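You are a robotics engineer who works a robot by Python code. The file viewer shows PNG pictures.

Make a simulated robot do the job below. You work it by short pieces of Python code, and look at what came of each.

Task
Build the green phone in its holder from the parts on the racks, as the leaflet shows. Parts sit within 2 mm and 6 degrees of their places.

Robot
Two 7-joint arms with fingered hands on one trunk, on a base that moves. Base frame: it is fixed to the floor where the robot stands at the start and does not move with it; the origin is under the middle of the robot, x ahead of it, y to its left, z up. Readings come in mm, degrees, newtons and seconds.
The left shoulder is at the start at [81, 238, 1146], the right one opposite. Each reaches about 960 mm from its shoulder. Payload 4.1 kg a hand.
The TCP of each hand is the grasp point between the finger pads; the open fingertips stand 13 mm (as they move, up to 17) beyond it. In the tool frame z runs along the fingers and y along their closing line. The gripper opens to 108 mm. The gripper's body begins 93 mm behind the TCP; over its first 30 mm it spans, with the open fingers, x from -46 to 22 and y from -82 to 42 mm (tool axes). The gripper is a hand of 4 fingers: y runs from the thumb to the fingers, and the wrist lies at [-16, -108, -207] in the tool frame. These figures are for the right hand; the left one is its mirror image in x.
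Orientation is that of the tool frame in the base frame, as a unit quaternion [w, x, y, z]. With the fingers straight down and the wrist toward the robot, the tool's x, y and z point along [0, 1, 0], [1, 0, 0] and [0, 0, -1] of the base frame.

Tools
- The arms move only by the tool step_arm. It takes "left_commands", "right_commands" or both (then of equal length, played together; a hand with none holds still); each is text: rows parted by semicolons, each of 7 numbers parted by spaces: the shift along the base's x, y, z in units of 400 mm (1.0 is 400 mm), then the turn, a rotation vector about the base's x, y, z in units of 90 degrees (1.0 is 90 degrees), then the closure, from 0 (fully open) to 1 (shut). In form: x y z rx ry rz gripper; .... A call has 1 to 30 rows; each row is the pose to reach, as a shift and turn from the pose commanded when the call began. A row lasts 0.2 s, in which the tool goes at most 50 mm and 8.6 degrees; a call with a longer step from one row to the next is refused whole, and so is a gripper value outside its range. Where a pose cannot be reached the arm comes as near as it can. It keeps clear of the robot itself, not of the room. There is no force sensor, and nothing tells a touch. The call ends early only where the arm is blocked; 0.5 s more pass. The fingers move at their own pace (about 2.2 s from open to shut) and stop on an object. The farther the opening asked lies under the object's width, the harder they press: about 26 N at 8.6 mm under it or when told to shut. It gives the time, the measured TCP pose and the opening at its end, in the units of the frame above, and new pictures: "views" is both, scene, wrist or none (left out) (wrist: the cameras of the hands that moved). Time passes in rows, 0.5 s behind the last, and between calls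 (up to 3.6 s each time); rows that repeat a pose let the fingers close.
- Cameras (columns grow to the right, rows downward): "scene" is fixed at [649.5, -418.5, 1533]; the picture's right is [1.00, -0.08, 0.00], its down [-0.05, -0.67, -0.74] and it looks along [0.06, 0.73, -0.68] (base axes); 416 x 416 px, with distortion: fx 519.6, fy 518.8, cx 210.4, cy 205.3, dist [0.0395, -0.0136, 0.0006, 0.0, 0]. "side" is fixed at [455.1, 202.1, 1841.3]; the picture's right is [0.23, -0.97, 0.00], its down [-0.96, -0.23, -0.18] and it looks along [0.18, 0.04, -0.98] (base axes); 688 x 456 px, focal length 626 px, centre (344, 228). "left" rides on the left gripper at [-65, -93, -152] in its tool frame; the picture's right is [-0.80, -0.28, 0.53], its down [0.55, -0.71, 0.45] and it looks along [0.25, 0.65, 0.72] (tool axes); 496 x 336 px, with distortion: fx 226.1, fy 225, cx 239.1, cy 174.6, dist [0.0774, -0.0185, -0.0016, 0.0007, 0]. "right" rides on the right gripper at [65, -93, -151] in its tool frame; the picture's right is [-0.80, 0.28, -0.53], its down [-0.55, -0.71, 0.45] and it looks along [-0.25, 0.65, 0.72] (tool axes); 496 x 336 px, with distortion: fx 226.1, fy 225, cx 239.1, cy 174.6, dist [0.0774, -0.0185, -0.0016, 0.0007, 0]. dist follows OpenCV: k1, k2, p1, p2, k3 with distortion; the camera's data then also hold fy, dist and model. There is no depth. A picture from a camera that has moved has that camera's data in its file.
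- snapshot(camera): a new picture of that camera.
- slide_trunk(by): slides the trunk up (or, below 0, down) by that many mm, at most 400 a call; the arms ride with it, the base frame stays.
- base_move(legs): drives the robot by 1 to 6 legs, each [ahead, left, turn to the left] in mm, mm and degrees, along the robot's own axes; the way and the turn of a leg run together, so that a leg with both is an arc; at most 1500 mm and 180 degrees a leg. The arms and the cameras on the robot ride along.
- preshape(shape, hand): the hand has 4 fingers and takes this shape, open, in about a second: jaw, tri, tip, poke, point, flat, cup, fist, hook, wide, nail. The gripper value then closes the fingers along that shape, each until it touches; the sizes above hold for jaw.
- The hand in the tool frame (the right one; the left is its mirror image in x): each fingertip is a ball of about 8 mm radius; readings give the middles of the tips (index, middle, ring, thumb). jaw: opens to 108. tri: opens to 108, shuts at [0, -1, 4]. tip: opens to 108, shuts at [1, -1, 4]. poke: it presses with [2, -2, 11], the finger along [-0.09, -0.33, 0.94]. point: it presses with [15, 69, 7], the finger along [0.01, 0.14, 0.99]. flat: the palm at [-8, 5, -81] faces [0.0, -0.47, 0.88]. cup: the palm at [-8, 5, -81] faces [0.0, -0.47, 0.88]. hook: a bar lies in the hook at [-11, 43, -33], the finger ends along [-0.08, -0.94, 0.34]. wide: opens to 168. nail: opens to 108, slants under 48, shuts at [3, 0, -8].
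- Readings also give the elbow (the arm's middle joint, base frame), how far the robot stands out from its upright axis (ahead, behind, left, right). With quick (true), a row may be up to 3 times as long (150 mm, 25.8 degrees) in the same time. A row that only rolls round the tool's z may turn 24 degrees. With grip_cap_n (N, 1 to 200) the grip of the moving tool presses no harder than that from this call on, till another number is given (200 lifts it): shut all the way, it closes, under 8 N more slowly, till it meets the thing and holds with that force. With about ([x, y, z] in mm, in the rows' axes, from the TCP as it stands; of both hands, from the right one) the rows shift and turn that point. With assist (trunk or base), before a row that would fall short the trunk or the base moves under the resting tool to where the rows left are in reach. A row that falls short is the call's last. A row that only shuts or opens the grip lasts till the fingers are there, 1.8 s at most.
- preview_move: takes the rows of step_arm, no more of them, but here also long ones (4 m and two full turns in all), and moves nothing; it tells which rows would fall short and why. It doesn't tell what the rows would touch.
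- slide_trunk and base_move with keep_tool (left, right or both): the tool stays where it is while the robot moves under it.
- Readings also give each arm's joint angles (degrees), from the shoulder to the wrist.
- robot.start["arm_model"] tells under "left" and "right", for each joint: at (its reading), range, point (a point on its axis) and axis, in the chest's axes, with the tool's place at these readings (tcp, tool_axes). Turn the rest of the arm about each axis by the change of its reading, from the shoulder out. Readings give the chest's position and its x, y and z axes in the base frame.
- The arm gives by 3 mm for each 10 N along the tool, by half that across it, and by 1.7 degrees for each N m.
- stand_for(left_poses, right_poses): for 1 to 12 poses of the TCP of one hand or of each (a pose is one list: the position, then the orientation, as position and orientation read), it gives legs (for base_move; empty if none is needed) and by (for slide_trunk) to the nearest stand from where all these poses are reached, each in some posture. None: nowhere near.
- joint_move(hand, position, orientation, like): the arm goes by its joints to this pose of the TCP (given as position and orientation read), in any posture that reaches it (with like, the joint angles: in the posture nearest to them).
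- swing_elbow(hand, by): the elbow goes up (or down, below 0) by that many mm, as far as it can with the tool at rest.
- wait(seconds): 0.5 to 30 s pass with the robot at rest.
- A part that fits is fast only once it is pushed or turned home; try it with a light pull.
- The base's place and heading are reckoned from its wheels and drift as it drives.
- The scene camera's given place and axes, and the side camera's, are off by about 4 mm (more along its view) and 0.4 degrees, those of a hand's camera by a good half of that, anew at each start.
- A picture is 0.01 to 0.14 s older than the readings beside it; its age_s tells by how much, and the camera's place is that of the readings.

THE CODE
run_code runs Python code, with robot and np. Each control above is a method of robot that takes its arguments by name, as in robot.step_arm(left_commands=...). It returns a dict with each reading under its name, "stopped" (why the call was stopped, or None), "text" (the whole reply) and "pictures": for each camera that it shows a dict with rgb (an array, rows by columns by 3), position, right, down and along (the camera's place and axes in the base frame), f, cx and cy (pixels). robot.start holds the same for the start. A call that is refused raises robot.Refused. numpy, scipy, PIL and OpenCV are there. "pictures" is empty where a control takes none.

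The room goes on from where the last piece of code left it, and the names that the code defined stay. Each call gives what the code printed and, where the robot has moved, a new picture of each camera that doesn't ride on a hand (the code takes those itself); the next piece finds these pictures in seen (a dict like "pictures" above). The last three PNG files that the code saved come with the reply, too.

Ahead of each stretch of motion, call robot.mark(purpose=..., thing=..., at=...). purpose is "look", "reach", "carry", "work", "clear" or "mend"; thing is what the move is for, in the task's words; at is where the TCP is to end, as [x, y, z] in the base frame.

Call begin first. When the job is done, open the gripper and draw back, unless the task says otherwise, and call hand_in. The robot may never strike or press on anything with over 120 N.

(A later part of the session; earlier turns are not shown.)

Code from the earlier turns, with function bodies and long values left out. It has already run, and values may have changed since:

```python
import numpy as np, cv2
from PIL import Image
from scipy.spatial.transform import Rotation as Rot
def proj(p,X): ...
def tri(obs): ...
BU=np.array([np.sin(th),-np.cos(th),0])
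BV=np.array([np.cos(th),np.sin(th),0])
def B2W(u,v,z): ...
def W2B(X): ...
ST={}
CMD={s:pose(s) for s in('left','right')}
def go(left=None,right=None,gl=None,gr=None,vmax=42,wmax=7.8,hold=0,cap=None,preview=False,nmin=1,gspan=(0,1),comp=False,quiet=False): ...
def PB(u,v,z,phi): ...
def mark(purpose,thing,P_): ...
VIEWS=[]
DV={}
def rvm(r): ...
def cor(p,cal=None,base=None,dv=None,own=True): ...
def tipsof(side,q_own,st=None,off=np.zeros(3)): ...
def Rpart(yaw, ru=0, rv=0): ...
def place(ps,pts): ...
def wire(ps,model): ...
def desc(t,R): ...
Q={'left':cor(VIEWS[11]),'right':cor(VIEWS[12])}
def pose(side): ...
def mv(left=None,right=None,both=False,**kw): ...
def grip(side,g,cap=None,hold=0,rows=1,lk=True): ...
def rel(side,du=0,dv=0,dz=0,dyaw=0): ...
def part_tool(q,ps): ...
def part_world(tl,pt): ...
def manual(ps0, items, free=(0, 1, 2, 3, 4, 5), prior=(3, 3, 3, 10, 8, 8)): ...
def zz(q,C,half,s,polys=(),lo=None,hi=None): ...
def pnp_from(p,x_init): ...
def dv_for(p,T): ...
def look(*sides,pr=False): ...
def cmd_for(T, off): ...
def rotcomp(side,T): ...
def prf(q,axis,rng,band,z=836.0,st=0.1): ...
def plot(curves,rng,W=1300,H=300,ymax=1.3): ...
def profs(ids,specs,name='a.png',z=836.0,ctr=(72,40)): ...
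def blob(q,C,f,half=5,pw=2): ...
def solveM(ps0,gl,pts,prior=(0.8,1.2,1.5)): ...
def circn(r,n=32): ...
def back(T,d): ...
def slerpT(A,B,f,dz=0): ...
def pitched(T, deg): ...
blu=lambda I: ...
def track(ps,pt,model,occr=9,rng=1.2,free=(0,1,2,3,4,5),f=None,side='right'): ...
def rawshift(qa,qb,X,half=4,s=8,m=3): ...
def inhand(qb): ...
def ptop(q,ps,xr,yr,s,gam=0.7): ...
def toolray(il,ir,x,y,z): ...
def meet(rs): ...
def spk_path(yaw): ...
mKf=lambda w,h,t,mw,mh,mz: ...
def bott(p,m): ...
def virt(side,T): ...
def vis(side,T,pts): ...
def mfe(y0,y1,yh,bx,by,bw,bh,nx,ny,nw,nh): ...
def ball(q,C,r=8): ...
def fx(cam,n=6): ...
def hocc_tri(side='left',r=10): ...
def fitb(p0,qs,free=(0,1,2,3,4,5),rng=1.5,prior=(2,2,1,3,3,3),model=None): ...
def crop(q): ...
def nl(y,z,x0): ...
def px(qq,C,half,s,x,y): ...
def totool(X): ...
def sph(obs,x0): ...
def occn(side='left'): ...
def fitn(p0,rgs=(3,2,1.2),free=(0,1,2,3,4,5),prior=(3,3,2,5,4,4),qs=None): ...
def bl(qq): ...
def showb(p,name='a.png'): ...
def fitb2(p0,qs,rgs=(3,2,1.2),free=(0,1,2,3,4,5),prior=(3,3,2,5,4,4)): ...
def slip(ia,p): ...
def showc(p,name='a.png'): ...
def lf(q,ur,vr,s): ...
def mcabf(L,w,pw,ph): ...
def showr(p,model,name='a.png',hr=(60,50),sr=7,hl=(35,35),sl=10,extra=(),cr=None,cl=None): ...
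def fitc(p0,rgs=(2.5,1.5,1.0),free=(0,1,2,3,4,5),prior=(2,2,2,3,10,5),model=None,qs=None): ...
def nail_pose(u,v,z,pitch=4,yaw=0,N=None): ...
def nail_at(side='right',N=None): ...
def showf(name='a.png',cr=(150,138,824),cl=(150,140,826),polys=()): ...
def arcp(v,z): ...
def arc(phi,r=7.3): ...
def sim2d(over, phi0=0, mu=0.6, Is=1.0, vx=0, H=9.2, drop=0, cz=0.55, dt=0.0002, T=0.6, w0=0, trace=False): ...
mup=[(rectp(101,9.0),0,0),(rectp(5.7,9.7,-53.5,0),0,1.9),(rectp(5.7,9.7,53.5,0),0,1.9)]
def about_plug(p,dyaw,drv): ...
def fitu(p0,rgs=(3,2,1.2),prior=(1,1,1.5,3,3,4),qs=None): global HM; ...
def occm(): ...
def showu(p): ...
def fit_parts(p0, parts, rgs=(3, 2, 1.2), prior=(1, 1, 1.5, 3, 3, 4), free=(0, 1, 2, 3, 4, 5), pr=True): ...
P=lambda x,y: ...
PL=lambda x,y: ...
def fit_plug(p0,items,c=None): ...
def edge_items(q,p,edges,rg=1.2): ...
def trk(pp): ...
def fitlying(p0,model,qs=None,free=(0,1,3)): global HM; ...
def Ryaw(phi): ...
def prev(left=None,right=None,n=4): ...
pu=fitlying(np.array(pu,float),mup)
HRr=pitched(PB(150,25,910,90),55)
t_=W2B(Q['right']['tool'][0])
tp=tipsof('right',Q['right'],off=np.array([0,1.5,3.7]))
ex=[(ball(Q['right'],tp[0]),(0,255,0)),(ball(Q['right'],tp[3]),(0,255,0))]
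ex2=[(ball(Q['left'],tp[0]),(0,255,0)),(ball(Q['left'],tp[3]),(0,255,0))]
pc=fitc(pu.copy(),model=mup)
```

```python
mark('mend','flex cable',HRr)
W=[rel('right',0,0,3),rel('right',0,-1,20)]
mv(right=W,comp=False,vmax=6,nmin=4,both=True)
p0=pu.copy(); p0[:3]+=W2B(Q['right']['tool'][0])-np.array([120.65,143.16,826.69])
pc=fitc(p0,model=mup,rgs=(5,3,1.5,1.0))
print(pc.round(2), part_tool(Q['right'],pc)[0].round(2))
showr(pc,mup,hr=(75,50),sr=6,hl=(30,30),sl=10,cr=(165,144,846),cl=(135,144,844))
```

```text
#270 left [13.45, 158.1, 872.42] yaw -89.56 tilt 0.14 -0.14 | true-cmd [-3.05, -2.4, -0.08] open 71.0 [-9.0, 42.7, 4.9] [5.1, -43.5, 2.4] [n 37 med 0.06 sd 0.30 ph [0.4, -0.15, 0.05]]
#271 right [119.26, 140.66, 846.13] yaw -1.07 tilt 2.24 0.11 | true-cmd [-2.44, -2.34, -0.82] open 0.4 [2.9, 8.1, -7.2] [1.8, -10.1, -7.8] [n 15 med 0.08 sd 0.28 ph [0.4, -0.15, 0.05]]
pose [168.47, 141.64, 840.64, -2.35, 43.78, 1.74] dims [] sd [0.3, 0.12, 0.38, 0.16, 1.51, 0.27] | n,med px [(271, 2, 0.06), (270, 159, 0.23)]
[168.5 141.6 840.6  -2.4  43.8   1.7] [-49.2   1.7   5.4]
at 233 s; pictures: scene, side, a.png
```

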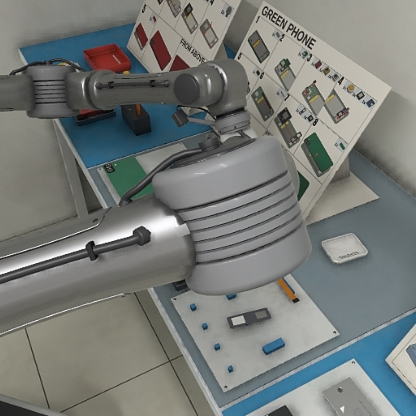

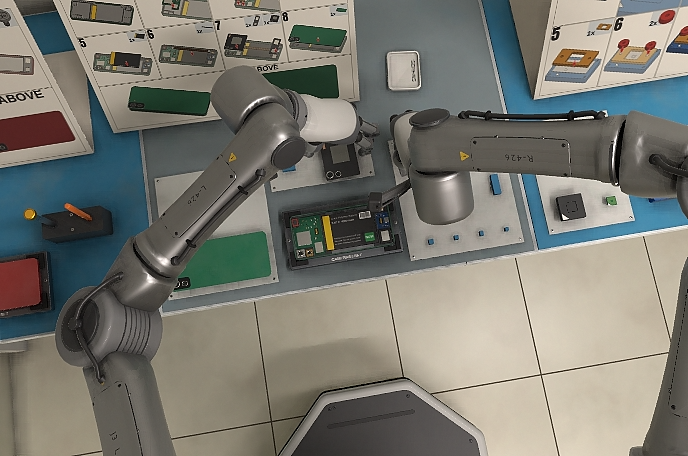

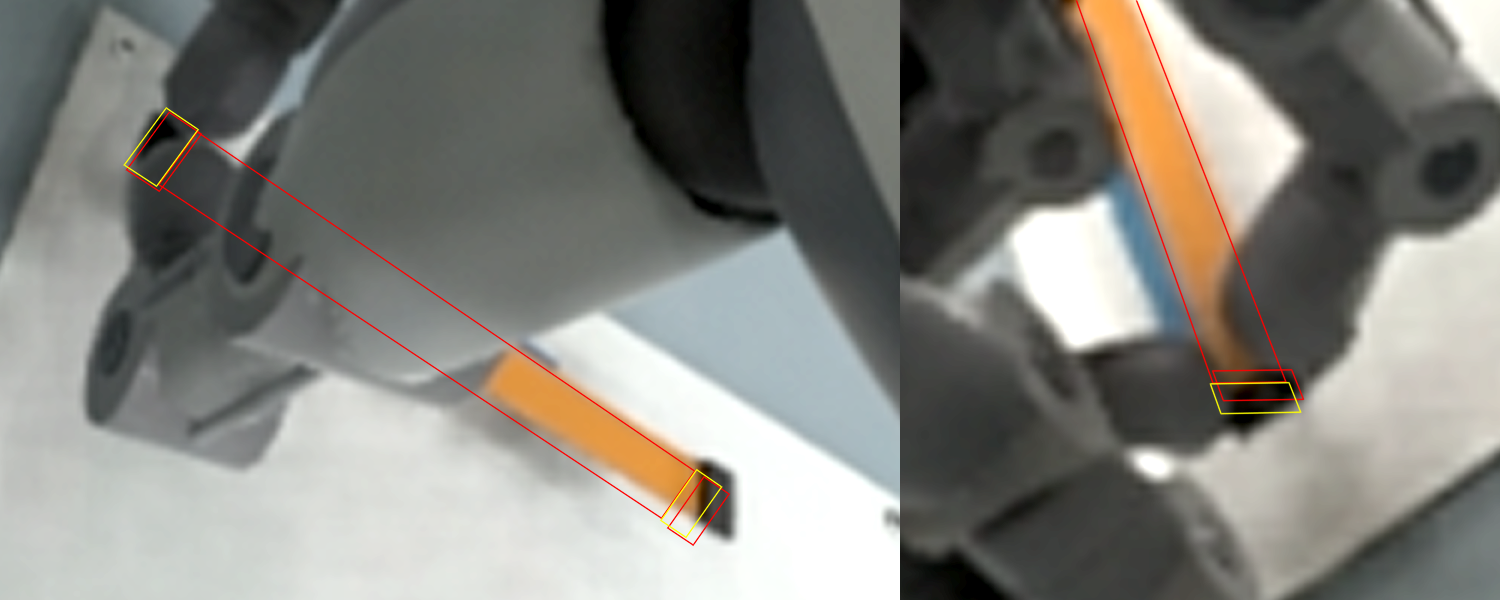

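```python
off=(-2.3,-1.8,-0.8)
W=[pitched(PB(127,108,872,28),17),pitched(PB(139,66,895,60),37),HRr]
Wc=[rotcomp('right',cmd_for(w,off)) for w in W]
go(right=Wc,preview=True,wmax=7.0,vmax=30)
mark('mend','flex cable',HRr)
go(right=Wc,wmax=7.0,vmax=30,quiet=True)
look('left','right')
print(ST['stopped'],ST['right_joint angles'], desc(*pose('right')))
Image.fromarray(np.hstack([Q['left']['rgb'],Q['right']['rgb']])).resize((1984,672),Image.BICUBIC).save('a.png')
```

```text
18 rows every row is in reach
right fingertips at the last pose, as now bent (base frame): [[680.0, 110.0, 921.0], [709.0, 70.0, 941.0], [729.0, 69.0, 943.0], [685.0, 100.0, 907.0]]
#272 left [13.55, 157.99, 872.19] yaw -89.51 tilt 0.19 -0.12 | true-cmd [-2.95, -2.51, -0.31] open 71.0 [-9.0, 42.7, 4.9] [5.1, -43.5, 2.4] [n 38 med 0.04 sd 0.24 ph [0.4, 0.16, 0.21]]
#273 right [152.18, 25.69, 908.23] yaw 90.50 tilt 0.41 54.99 | true-cmd [-0.12, -1.11, -2.57] open 0.0 [2.8, 7.0, -5.7] [1.8, -10.1, -7.8] [n 25 med 0.05 sd 0.63 ph [0.4, -0.15, 0.05]]
None [74.5, 67.8, -96.9, 92.2, -153.8, -58.2, -128.2] [152.18, 25.69, 908.23] yaw 90.50 tilt 0.41 54.99
at 237 s; pictures: scene, side, a.png
```

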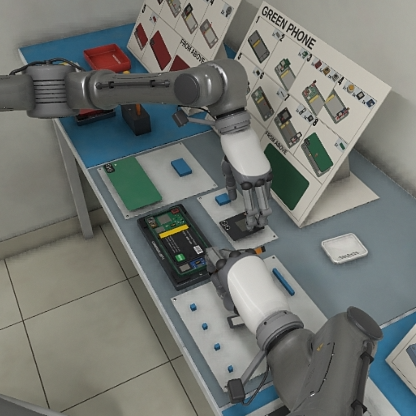

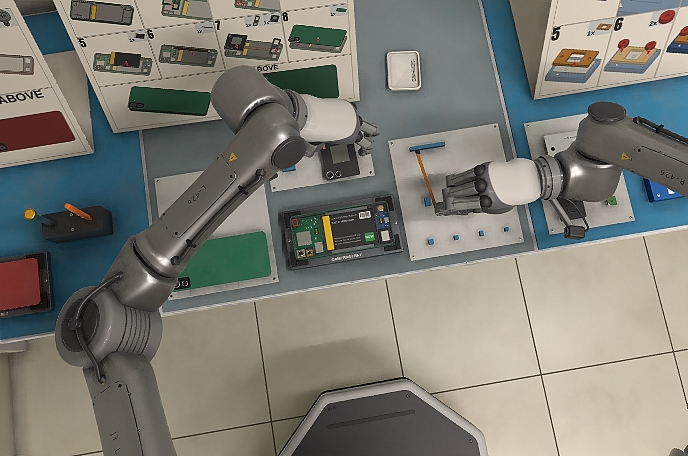

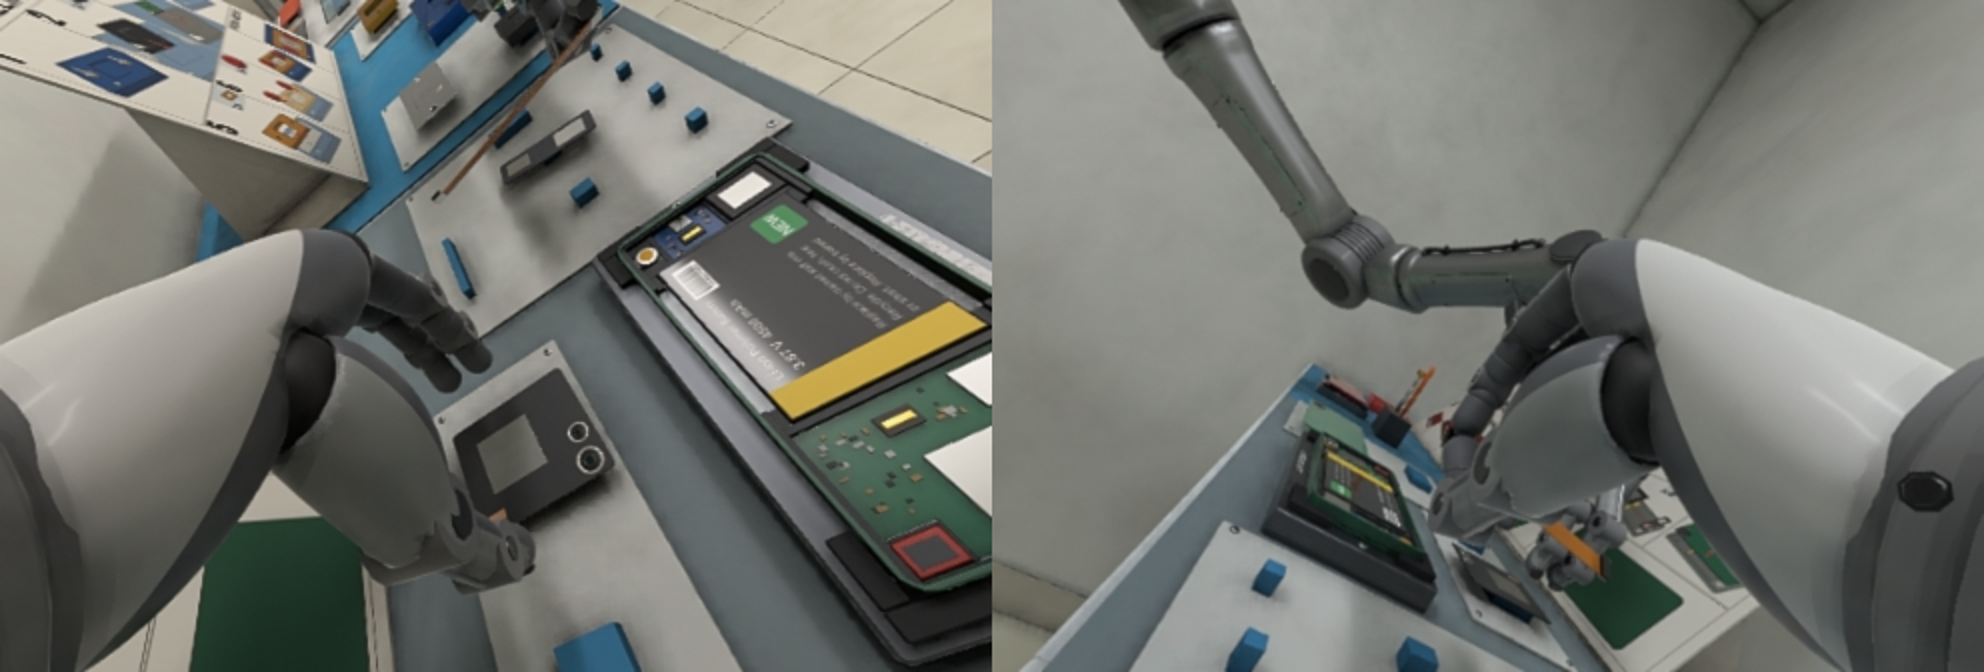

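```python
sc=fx('scene',8); sd=fx('side',8)
C=B2W(148,80,910)
Image.fromarray(np.vstack([np.hstack([zz(Q['left'],C,(60,60),7),zz(sd,C,(42,42),10)]),np.hstack([zz(sc,C,(42,42),10),zz(Q['right'],B2W(148,115,910),(42,42),10)])])).save('a.png')
```

```text
at 237 s; pictures: a.png
```

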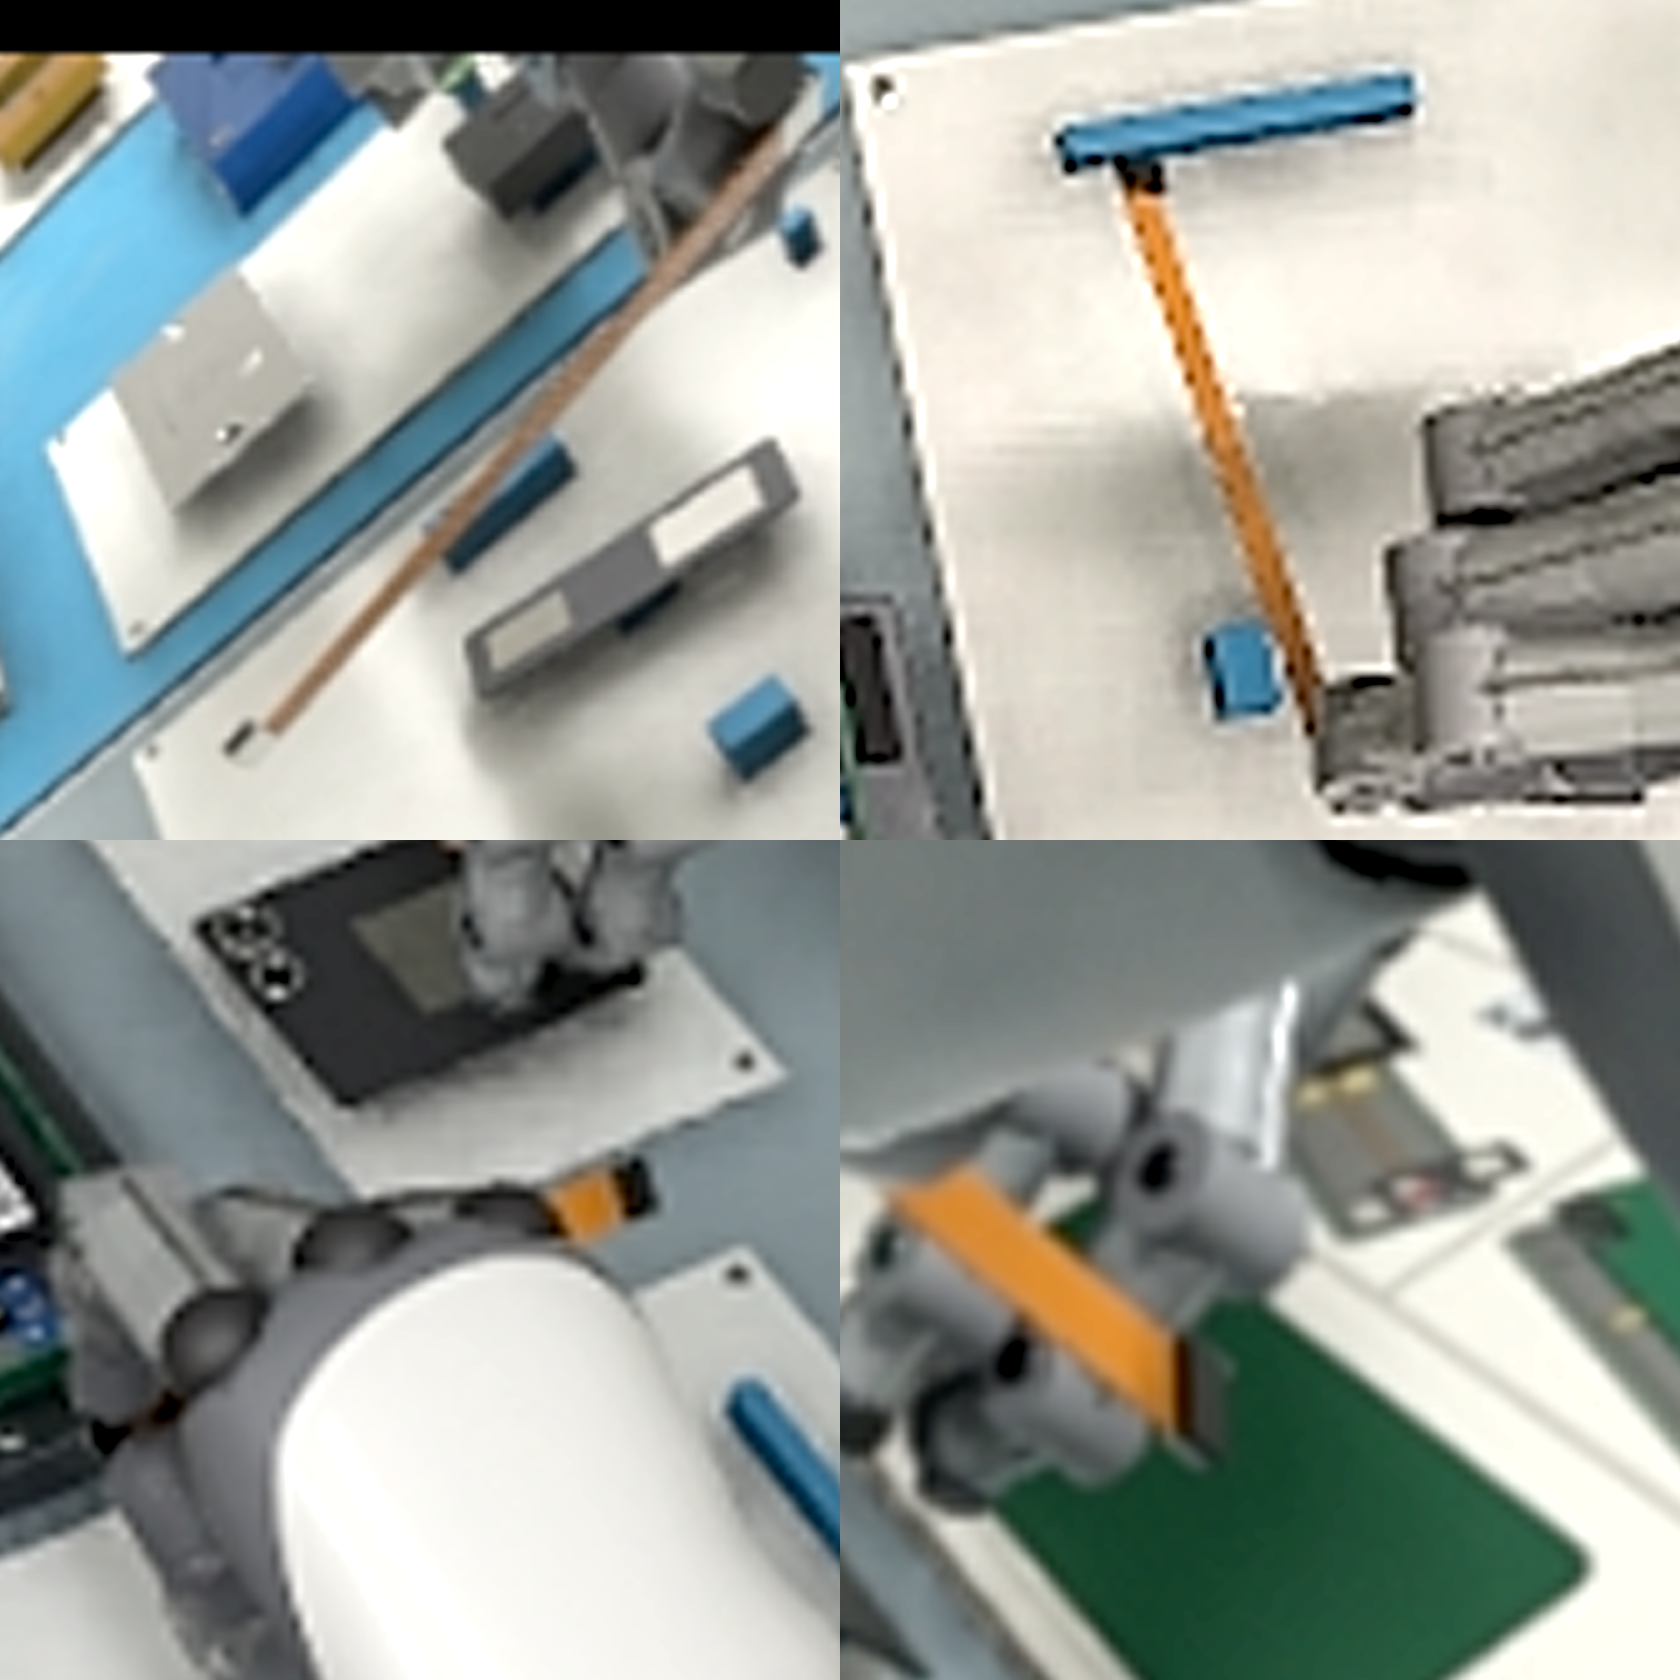

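```python
pR=VIEWS[273]
best=None
for d in [(-2.3,-1.8,-0.8),(-2.3,-1.8,-2.8),(-2.3,-1.8,1.2),(-3.3,-3,-2),(-1,-3,-2)]:
    T_=(CMD['right'][0]+d[0]*BU+d[1]*BV+[0,0,d[2]],HRr[1])
    q=pnp_from(pR,dv_for(pR,T_)); print(d,desc(*q['tool']),q['info'],q['score'])
    if best is None or q['score']>best[0]: best=(q['score'],DV[273].copy())
Q['right']=pnp_from(pR,best[1]); print(desc(*Q['right']['tool']))
def zpix(q,C,half,s,x,y): return proj(q,C)[0]-half+np.array([x,y])/s
qr0=cor(pR,dv=np.zeros(6))
pts_far={'left':zpix(Q['left'],C,60,7,248,740),'side':zpix(sd,C,42,10,1138-840,172),'scene':zpix(sc,C,42,10,632,1190-840),'right':zpix(qr0,B2W(148,115,910),42,10,1200-840,1400-840)}
for ks in [('left','side','scene'),('left','side','scene','right')]:
    X,r=tri([({'left':Q['left'],'side':sd,'scene':sc,'right':Q['right']}[k],pts_far[k]) for k in ks]); print(W2B(X).round(1),r)
tR,RR=Q['right']['tool']; print('tool',RR.T@(X-tR))
```

```text
(-2.3, -1.8, -0.8) [151.01, 25.57, 909.41] yaw 90.59 tilt 0.46 55.17 [n 20 med 0.02 sd 0.76 ph [0.4, -0.15, 0.05]] 18.0
(-2.3, -1.8, -2.8) [152.19, 25.7, 908.24] yaw 90.50 tilt 0.41 54.99 [n 25 med 0.05 sd 0.63 ph [0.4, -0.15, 0.05]] 19.0
(-2.3, -1.8, 1.2) [151.01, 25.57, 909.41] yaw 90.59 tilt 0.46 55.17 [n 20 med 0.02 sd 0.76 ph [0.4, -0.15, 0.05]] 18.0
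(-3.3, -3, -2) [152.19, 25.7, 908.24] yaw 90.50 tilt 0.41 54.99 [n 25 med 0.05 sd 0.63 ph [0.4, -0.15, 0.05]] 19.0
(-1, -3, -2) [152.19, 25.7, 908.24] yaw 90.50 tilt 0.41 54.99 [n 25 med 0.05 sd 0.63 ph [0.4, -0.15, 0.05]] 19.0
[152.19, 25.7, 908.24] yaw 90.50 tilt 0.41 54.99
[139.5 125.8 894.6] [array([-0.4,  0.2]), array([0.1, 0.4]), array([ 0.1, -0. ])]
[139.7 125.9 894. ] [array([-0.2,  0.6]), array([0.1, 0.4]), array([0.2, 0.2]), array([ 0.1, -0.7])]
tool [-100.    -4.9   19.4]
at 237 s; pictures: none, as the robot has not moved
```

```python
Bm=np.array([BU,BV,[0,0,1.]]).T
def pose_from(Xc,Rp):
    return part_world((np.zeros(3),np.eye(3)),(Xc,Rp))
def pose_from(Xc,Rp):
    M=Bm.T@Rp; z=M[:,2]; ax=np.cross([0,0,1],z); a=np.arctan2(np.linalg.norm(ax),z[2]); rv=ax/(np.linalg.norm(ax)+1e-12)*a
    Y=Rot.from_rotvec(rv).as_matrix().T@M
    return np.r_[W2B(Xc),np.degrees(np.arctan2(Y[1,0],Y[0,0])),np.degrees(rv[:2])]
Xn=tR+RR@np.array([3,2,3.5]); ex_=(X-Xn)/np.linalg.norm(X-Xn); ez_=-RR[:,2]; ez_=ez_-ex_*(ez_@ex_); ez_/=np.linalg.norm(ez_)
Rp=np.array([ex_,np.cross(ez_,ex_),ez_]).T
ph_=pose_from(X-ex_*53.5-ez_*0.9,Rp); print(ph_.round(1))
def orange(q):
    im=q['rgb'].astype(np.float32); return (im[...,0]-im[...,2])
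def rib_items(q,p,xs,rg=3.0):
    # centre and edges of the orange ribbon, across it, at part x positions
    O=orange(q); out=[]
    for x in xs:
        S=np.array([(x+d,0,0) for d in np.linspace(-3,3,7)]); uv=proj(q,place(p,S)); tg=uv[-1]-uv[0]; tg/=np.linalg.norm(tg); n=np.array([tg[1],-tg[0]])
        e=proj(q,place(p,[(x,-4.5,0),(x,4.5,0)])); w=(e-uv[3])@n; h=np.abs(w).max()+rg+1
        ts=np.arange(-h,h+.01,0.1); xy=(uv[:,None]+n*ts[None,:,None]).astype(np.float32)
        I=cv2.remap(O,xy[...,0],xy[...,1],cv2.INTER_CUBIC).mean(0); j=I.argmax()
        if I[j]<45: continue
        a=j; lo=(I[j]+I[:5].mean())/2
        while a>0 and I[a]>lo: a-=1
        b=j; hi=(I[j]+I[-5:].mean())/2
        while b<len(I)-1 and I[b]>hi: b+=1
        out.append((x,uv[3]+n*(ts[a]+ts[b])/2,ts[b]-ts[a],abs(w[1]-w[0])))
    return out
qs={'left':(Q['left'],range(-40,45,10)),'side':(sd,range(-30,46,10)),'right':(Q['right'],range(15,46,10)),'scene':(sc,[44])}
for it in range(3):
    items=[({'left':Q['left'],'side':sd,'scene':sc,'right':Q['right']}[k],(53.5,0,0.9),v) for k,v in pts_far.items()]
    for k,(q,xs) in qs.items():
        ri=rib_items(q,ph_,xs)
        if it==2: print(k,[(x,round(a,1),round(b,1)) for x,c,a,b in ri])
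        items+=[(q,[(x-1,0,0),(x+1,0,0)],c) for x,c,a,b in ri]
    ph_=manual(ph_,items,prior=(5,5,5,10,10,10))
def show4(p,model,C,CR=None,name='a.png',ex=()):
    w=wire(p,model)+list(ex)
    Image.fromarray(np.vstack([np.hstack([zz(Q['left'],C,(60,60),7,w),zz(sd,C,(42,42),10,w)]),np.hstack([zz(sc,C,(42,42),10,w),zz(Q['right'],C if CR is None else CR,(42,42),10,w)])])).save(name)
show4(ph_,mup,C,B2W(148,115,910))
print('near plug in tool',RR.T@(place(ph_,[(-53.5,0,0.9)])[0]-tR))
```

```text
[143.3  73.  900.6  90.7  -9.6  55.1]
manual [144.38, 73.0, 900.98, 91.09, -10.65, 61.86] res [-0.8, 0.9, 0.5, 0.8, 0.5, 0.5, 0.6, -2.0, 0.4, -0.0, -0.4, -0.3, -0.1, 0.2, 0.3, 0.2, -1.1, 0.5, 1.3, 0.5, 0.2]
manual [144.39, 73.0, 901.01, 90.57, -10.55, 67.48] res [-0.7, 0.9, 0.6, 0.9, 0.5, 0.6, 0.6, -1.8, 0.4, -0.1, -0.3, -0.3, 0.0, 0.2, 0.2, 0.2, -1.0, 0.6, 0.9, 0.5, 0.1]
left []
side [(-30, np.float64(3.9), np.float64(1.0)), (-20, np.float64(3.6), np.float64(1.0)), (-10, np.float64(3.6), np.float64(1.0)), (0, np.float64(3.5), np.float64(1.0)), (10, np.float64(3.4), np.float64(1.0)), (20, np.float64(3.4), np.float64(1.0)), (30, np.float64(3.5), np.float64(1.0)), (40, np.float64(3.5), np.float64(1.0))]
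right [(15, np.float64(7.4), np.float64(9.3)), (25, np.float64(7.5), np.float64(9.2)), (35, np.float64(7.4), np.float64(9.1)), (45, np.float64(6.7), np.float64(9.0))]
scene [(44, np.float64(5.6), np.float64(4.7))]
manual [144.4, 72.99, 900.98, 90.13, -10.33, 72.51] res [-0.7, 0.9, 0.6, 0.9, 0.5, 0.6, 0.6, -1.7, 0.4, -0.1, -0.4, -0.2, -0.1, 0.3, 0.1, 0.1, -1.0, 0.7, 1.0, 0.3, 0.1]
near plug in tool [5.3 1.  1.2]
at 237 s; pictures: a.png
```

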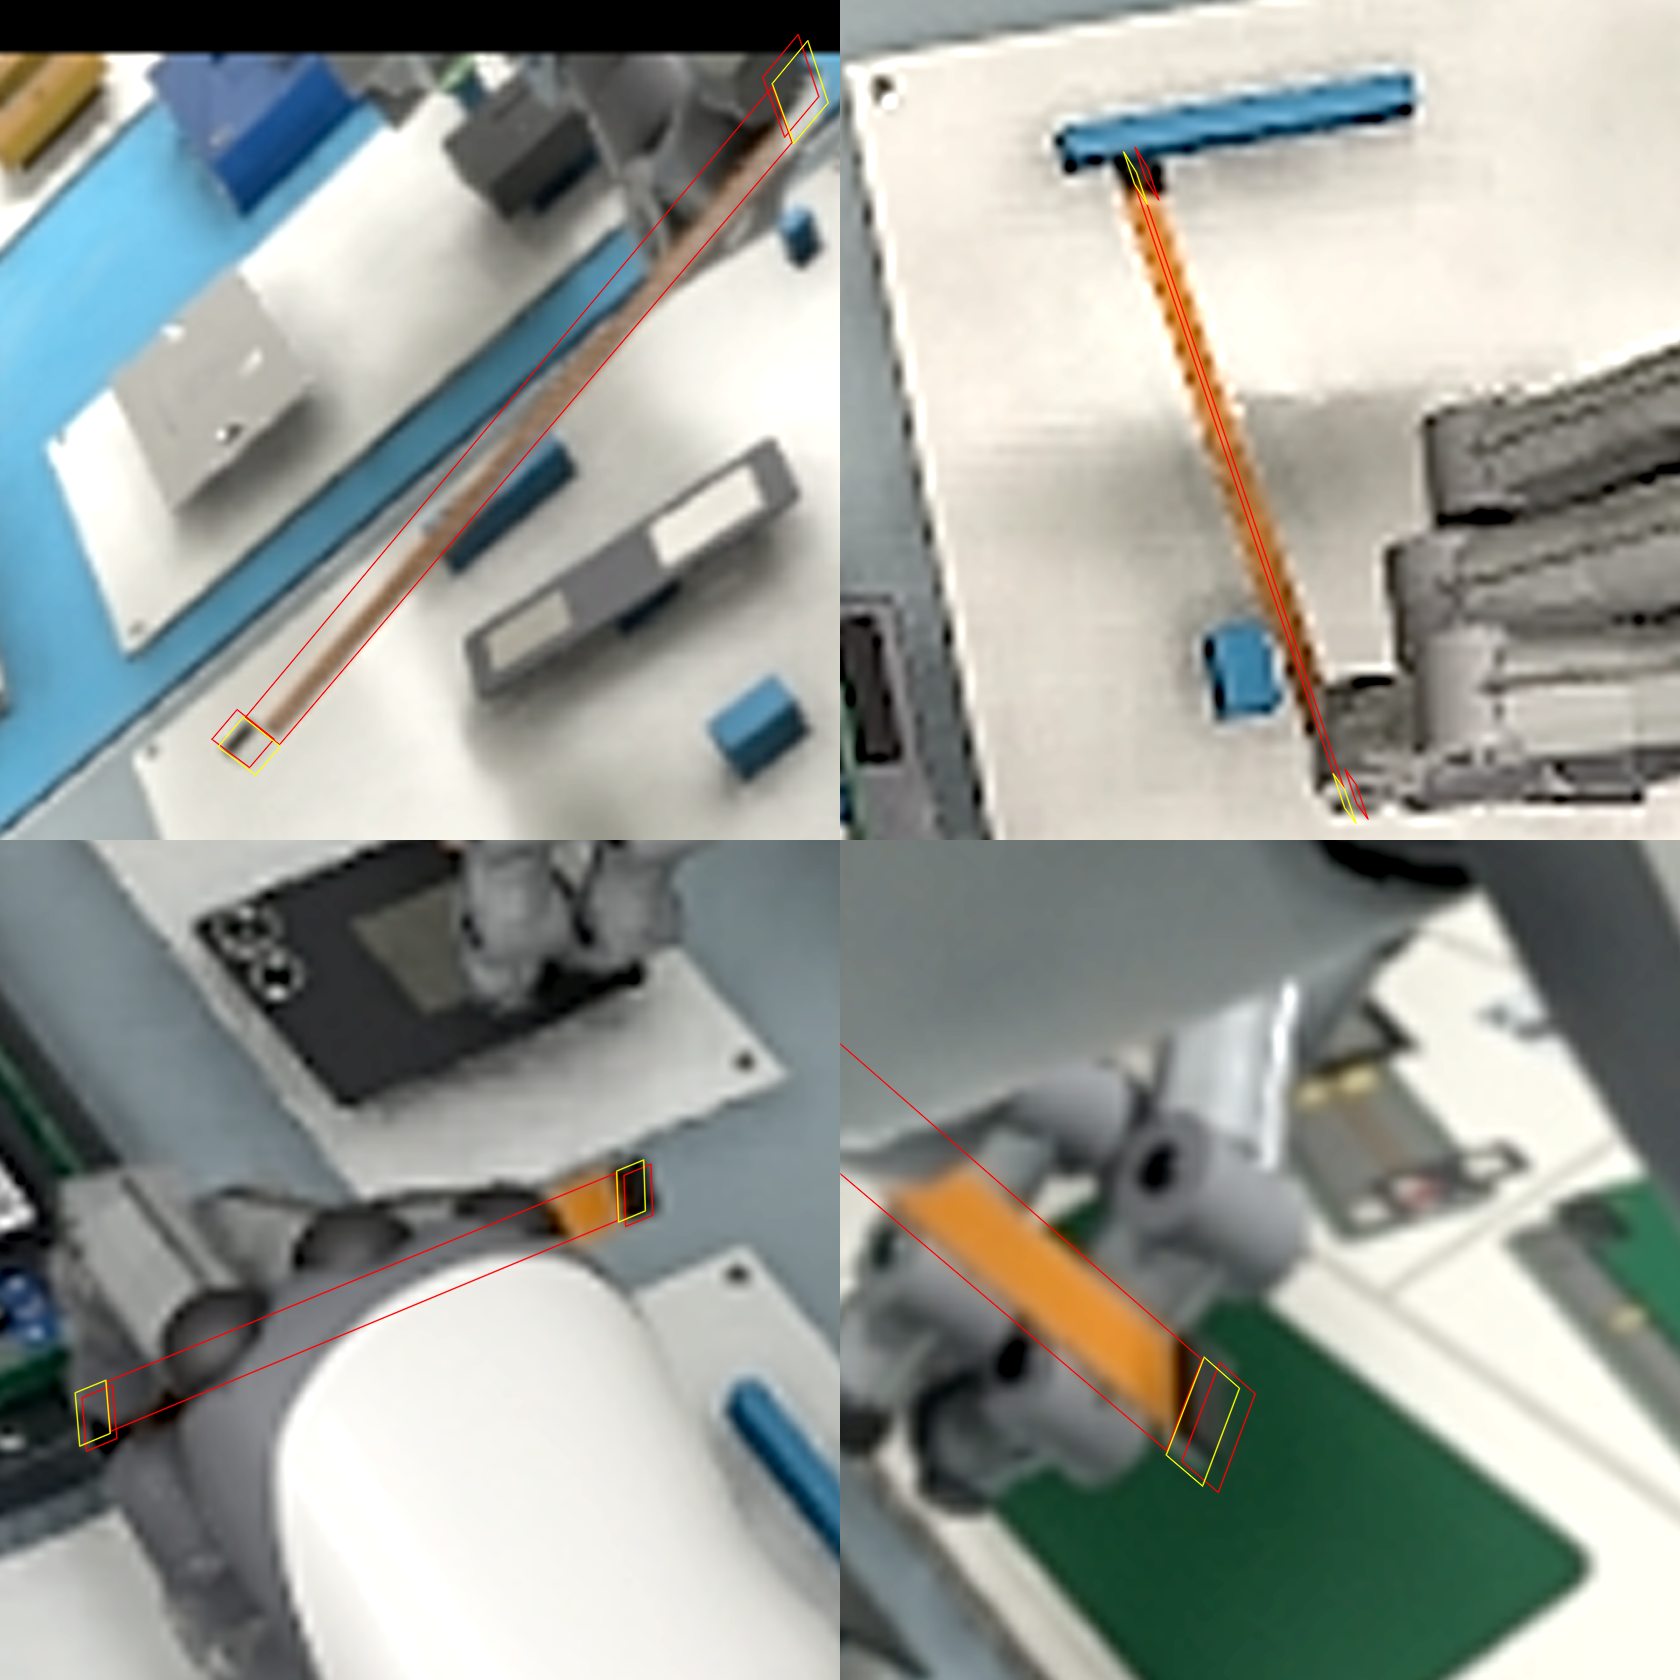

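```python
def rollabout(p,deg):
    Rp=Rpart(*p[3:6]); return pose_from(B2W(*p[:3]),Rot.from_rotvec(Rp[:,0]*np.radians(deg)).as_matrix()@Rp)
for d in (-15,-20,-25,-30,-35):
    p=rollabout(ph_,d); out=[]
    for k,(q,xs) in qs.items():
        e=proj(q,place(p,[(30,-4.5,0),(30,4.5,0),(20,0,0),(40,0,0)])); tg=e[3]-e[2]; tg/=np.linalg.norm(tg); out.append((k,round(abs((e[1]-e[0])@[tg[1],-tg[0]]),2)))
    print(d,p.round(1),out)
ph2=rollabout(ph_,-24)
show4(ph2,mup,C,B2W(148,115,910))
print(Bm.T@Rpart(*ph2[3:6]))
```

```text
-15 [144.4  73.  901.   91.5 -10.7  57.4] [('left', np.float64(4.47)), ('side', np.float64(2.01)), ('right', np.float64(8.36)), ('scene', np.float64(5.19))]
-20 [144.4  73.  901.   92.  -10.7  52.4] [('left', np.float64(3.75)), ('side', np.float64(2.48)), ('right', np.float64(7.88)), ('scene', np.float64(5.34))]
-25 [144.4  73.  901.   92.4 -10.6  47.4] [('left', np.float64(3.0)), ('side', np.float64(2.93)), ('right', np.float64(7.34)), ('scene', np.float64(5.45))]
-30 [144.4  73.  901.   92.8 -10.5  42.4] [('left', np.float64(2.23)), ('side', np.float64(3.36)), ('right', np.float64(6.74)), ('scene', np.float64(5.52))]
-35 [144.4  73.  901.   93.2 -10.3  37.3] [('left', np.float64(1.44)), ('side', np.float64(3.77)), ('right', np.float64(6.09)), ('scene', np.float64(5.55))]
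[[-0.1 -0.7  0.7]
 [ 1.   0.   0.2]
 [-0.1  0.7  0.6]]
at 237 s; pictures: a.png
```

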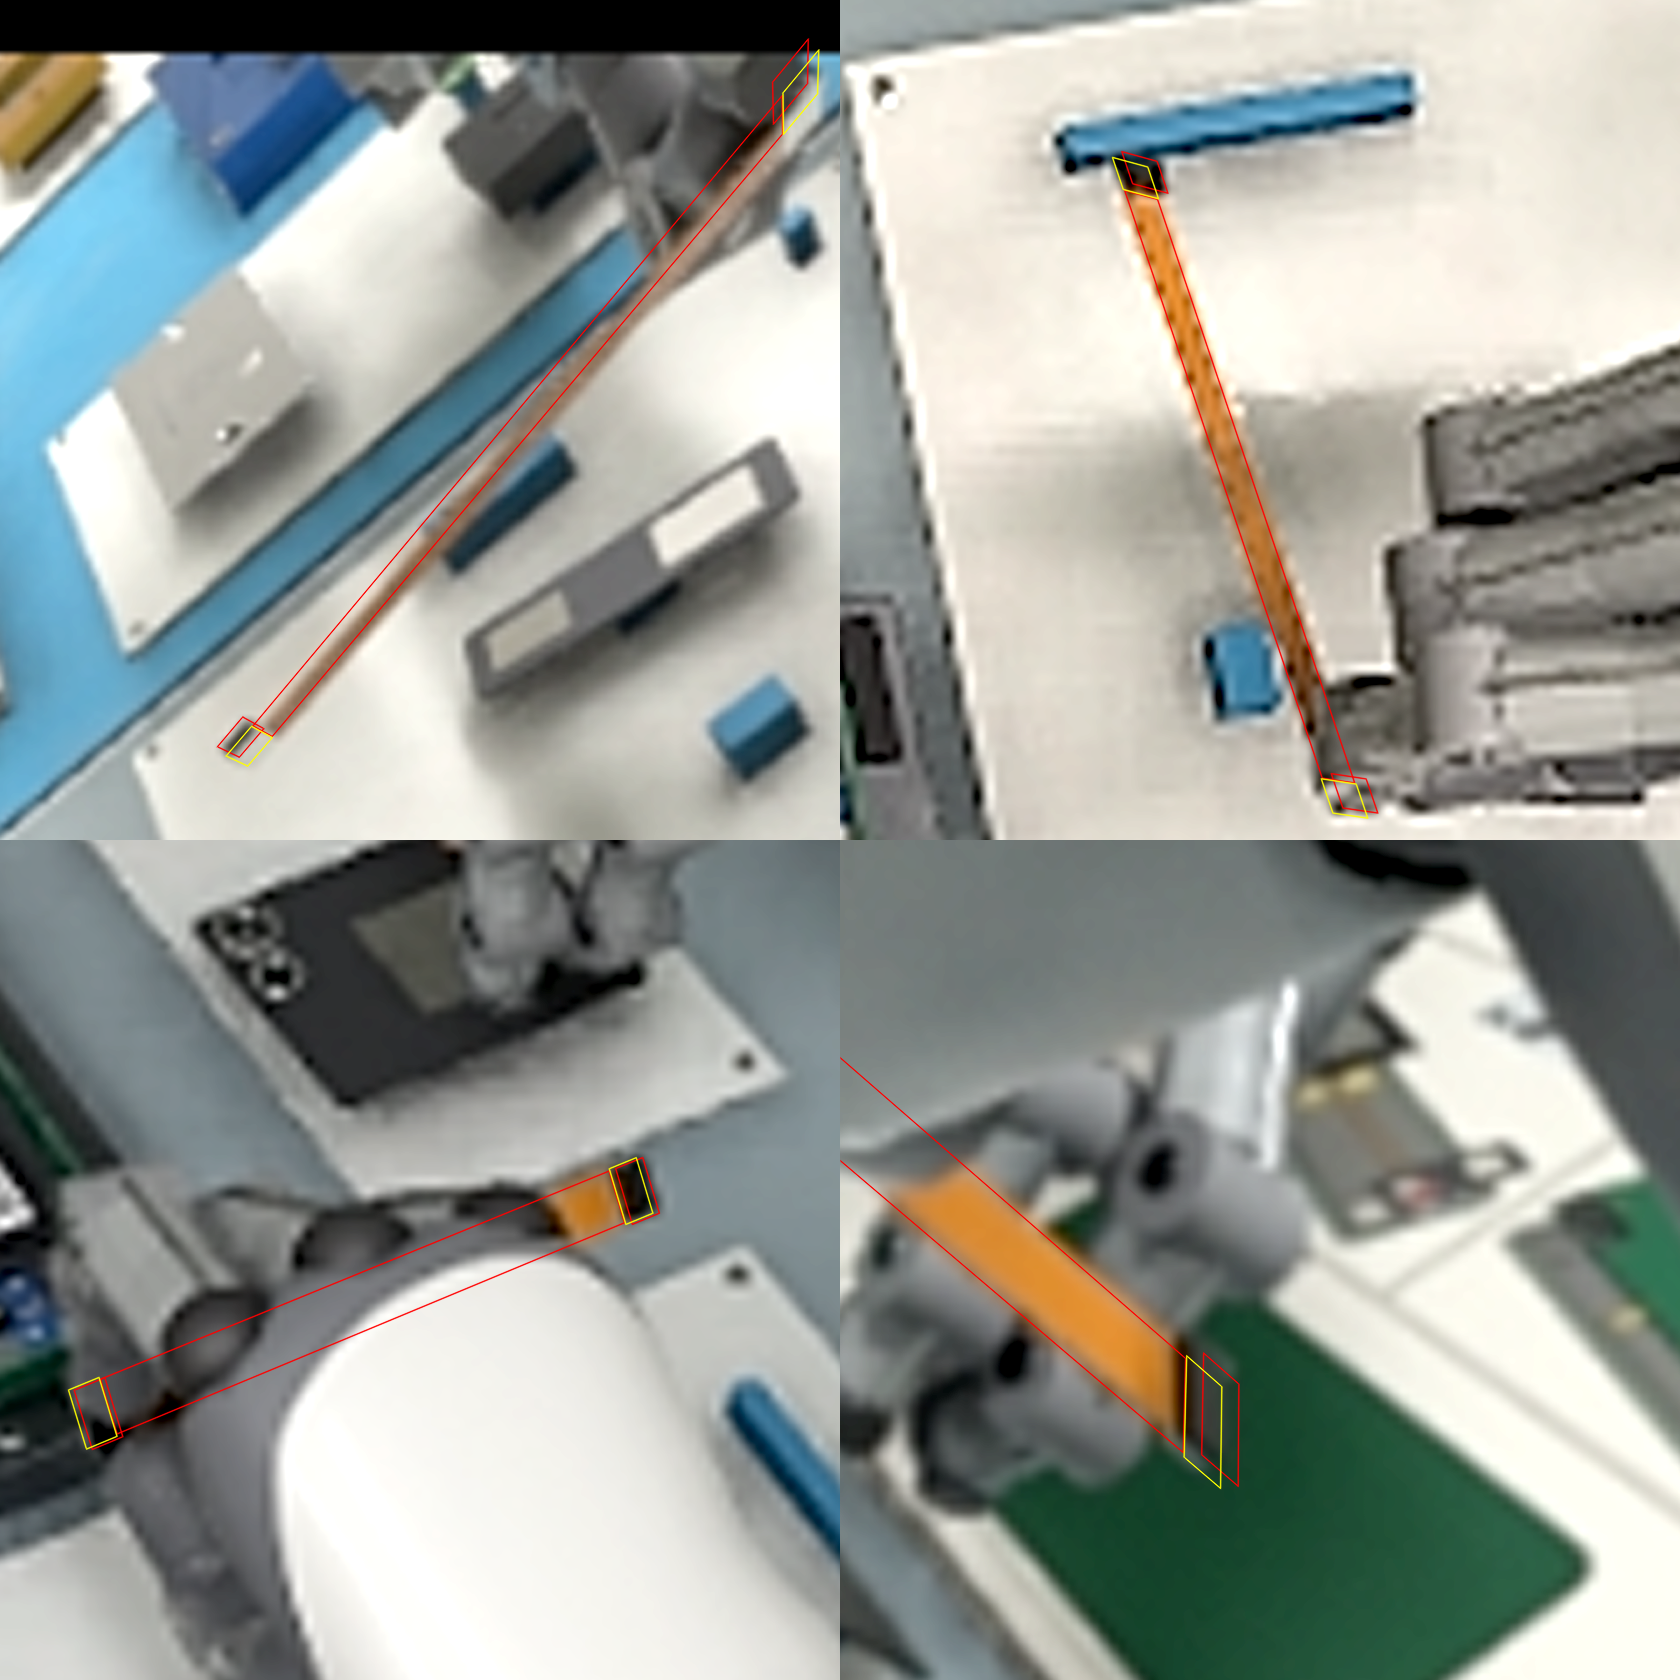

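```python
def HLfor(p,x=30,ty=1.0,tz=7.9):
    Rp=Rpart(*p[3:6]); R=np.array([Rp[:,0],Rp[:,2],-Rp[:,1]]).T
    return (place(p,[(x,0,0)])[0]-R@np.array([0,ty,tz]),R)
HL=HLfor(ph2); PRE=back(HL,26)
print(desc(*HL),desc(*PRE))
offL=(-3,-2.4,0)
W=[slerpT(Q['left']['tool'],PRE,0.5,dz=10),PRE]
Wc=[rotcomp('left',cmd_for(w,offL)) for w in W]
go(left=Wc+[rotcomp('left',cmd_for(HL,offL))],preview=True)
mark('mend','flex cable',HL)
go(left=Wc,gl=0.65,quiet=True)
look('left','right'); sc=fx('scene',8); sd=fx('side',8)
print(ST['stopped'],ST['left_joint angles'],desc(*pose('left')))
Image.fromarray(np.hstack([Q['left']['rgb'],Q['right']['rgb']])).resize((1984,672),Image.BICUBIC).save('b.png')
show4(ph2,mup,C,B2W(142,105,900))
```

```text
[135.43, 102.67, 902.26] yaw -77.63 tilt -0.78 -41.50 [118.22, 103.56, 921.73] yaw -77.63 tilt -0.78 -41.50
9 rows every row is in reach
left fingertips at the last pose, as now bent (base frame): [[760.0, 121.0, 927.0], [775.0, 130.0, 925.0], [754.0, 210.0, 938.0], [734.0, 182.0, 871.0]]
#274 left [118.23, 108.74, 922.43] yaw -78.12 tilt -0.83 -41.23 | true-cmd [-2.99, 2.78, 0.7] open 38.3 [-8.9, 27.4, 2.8] [1.8, -26.8, 2.9] [n 11 med 0.02 sd 0.70 ph [0.4, -0.15, 0.05]]
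#275 right [151.97, 25.44, 908.29] yaw 90.40 tilt 0.41 54.87 | true-cmd [-0.33, -1.36, -2.51] open 0.0 [2.8, 7.0, -5.7] [1.8, -10.1, -7.8] [n 23 med 0.06 sd 0.63 ph [0.4, -0.15, 0.05]]
None [44.9, 21.8, -30.7, 97.6, 91.7, -52.4, -31.6] [118.23, 108.74, 922.43] yaw -78.12 tilt -0.83 -41.23
at 240 s; pictures: scene, side, b.png, a.png
```

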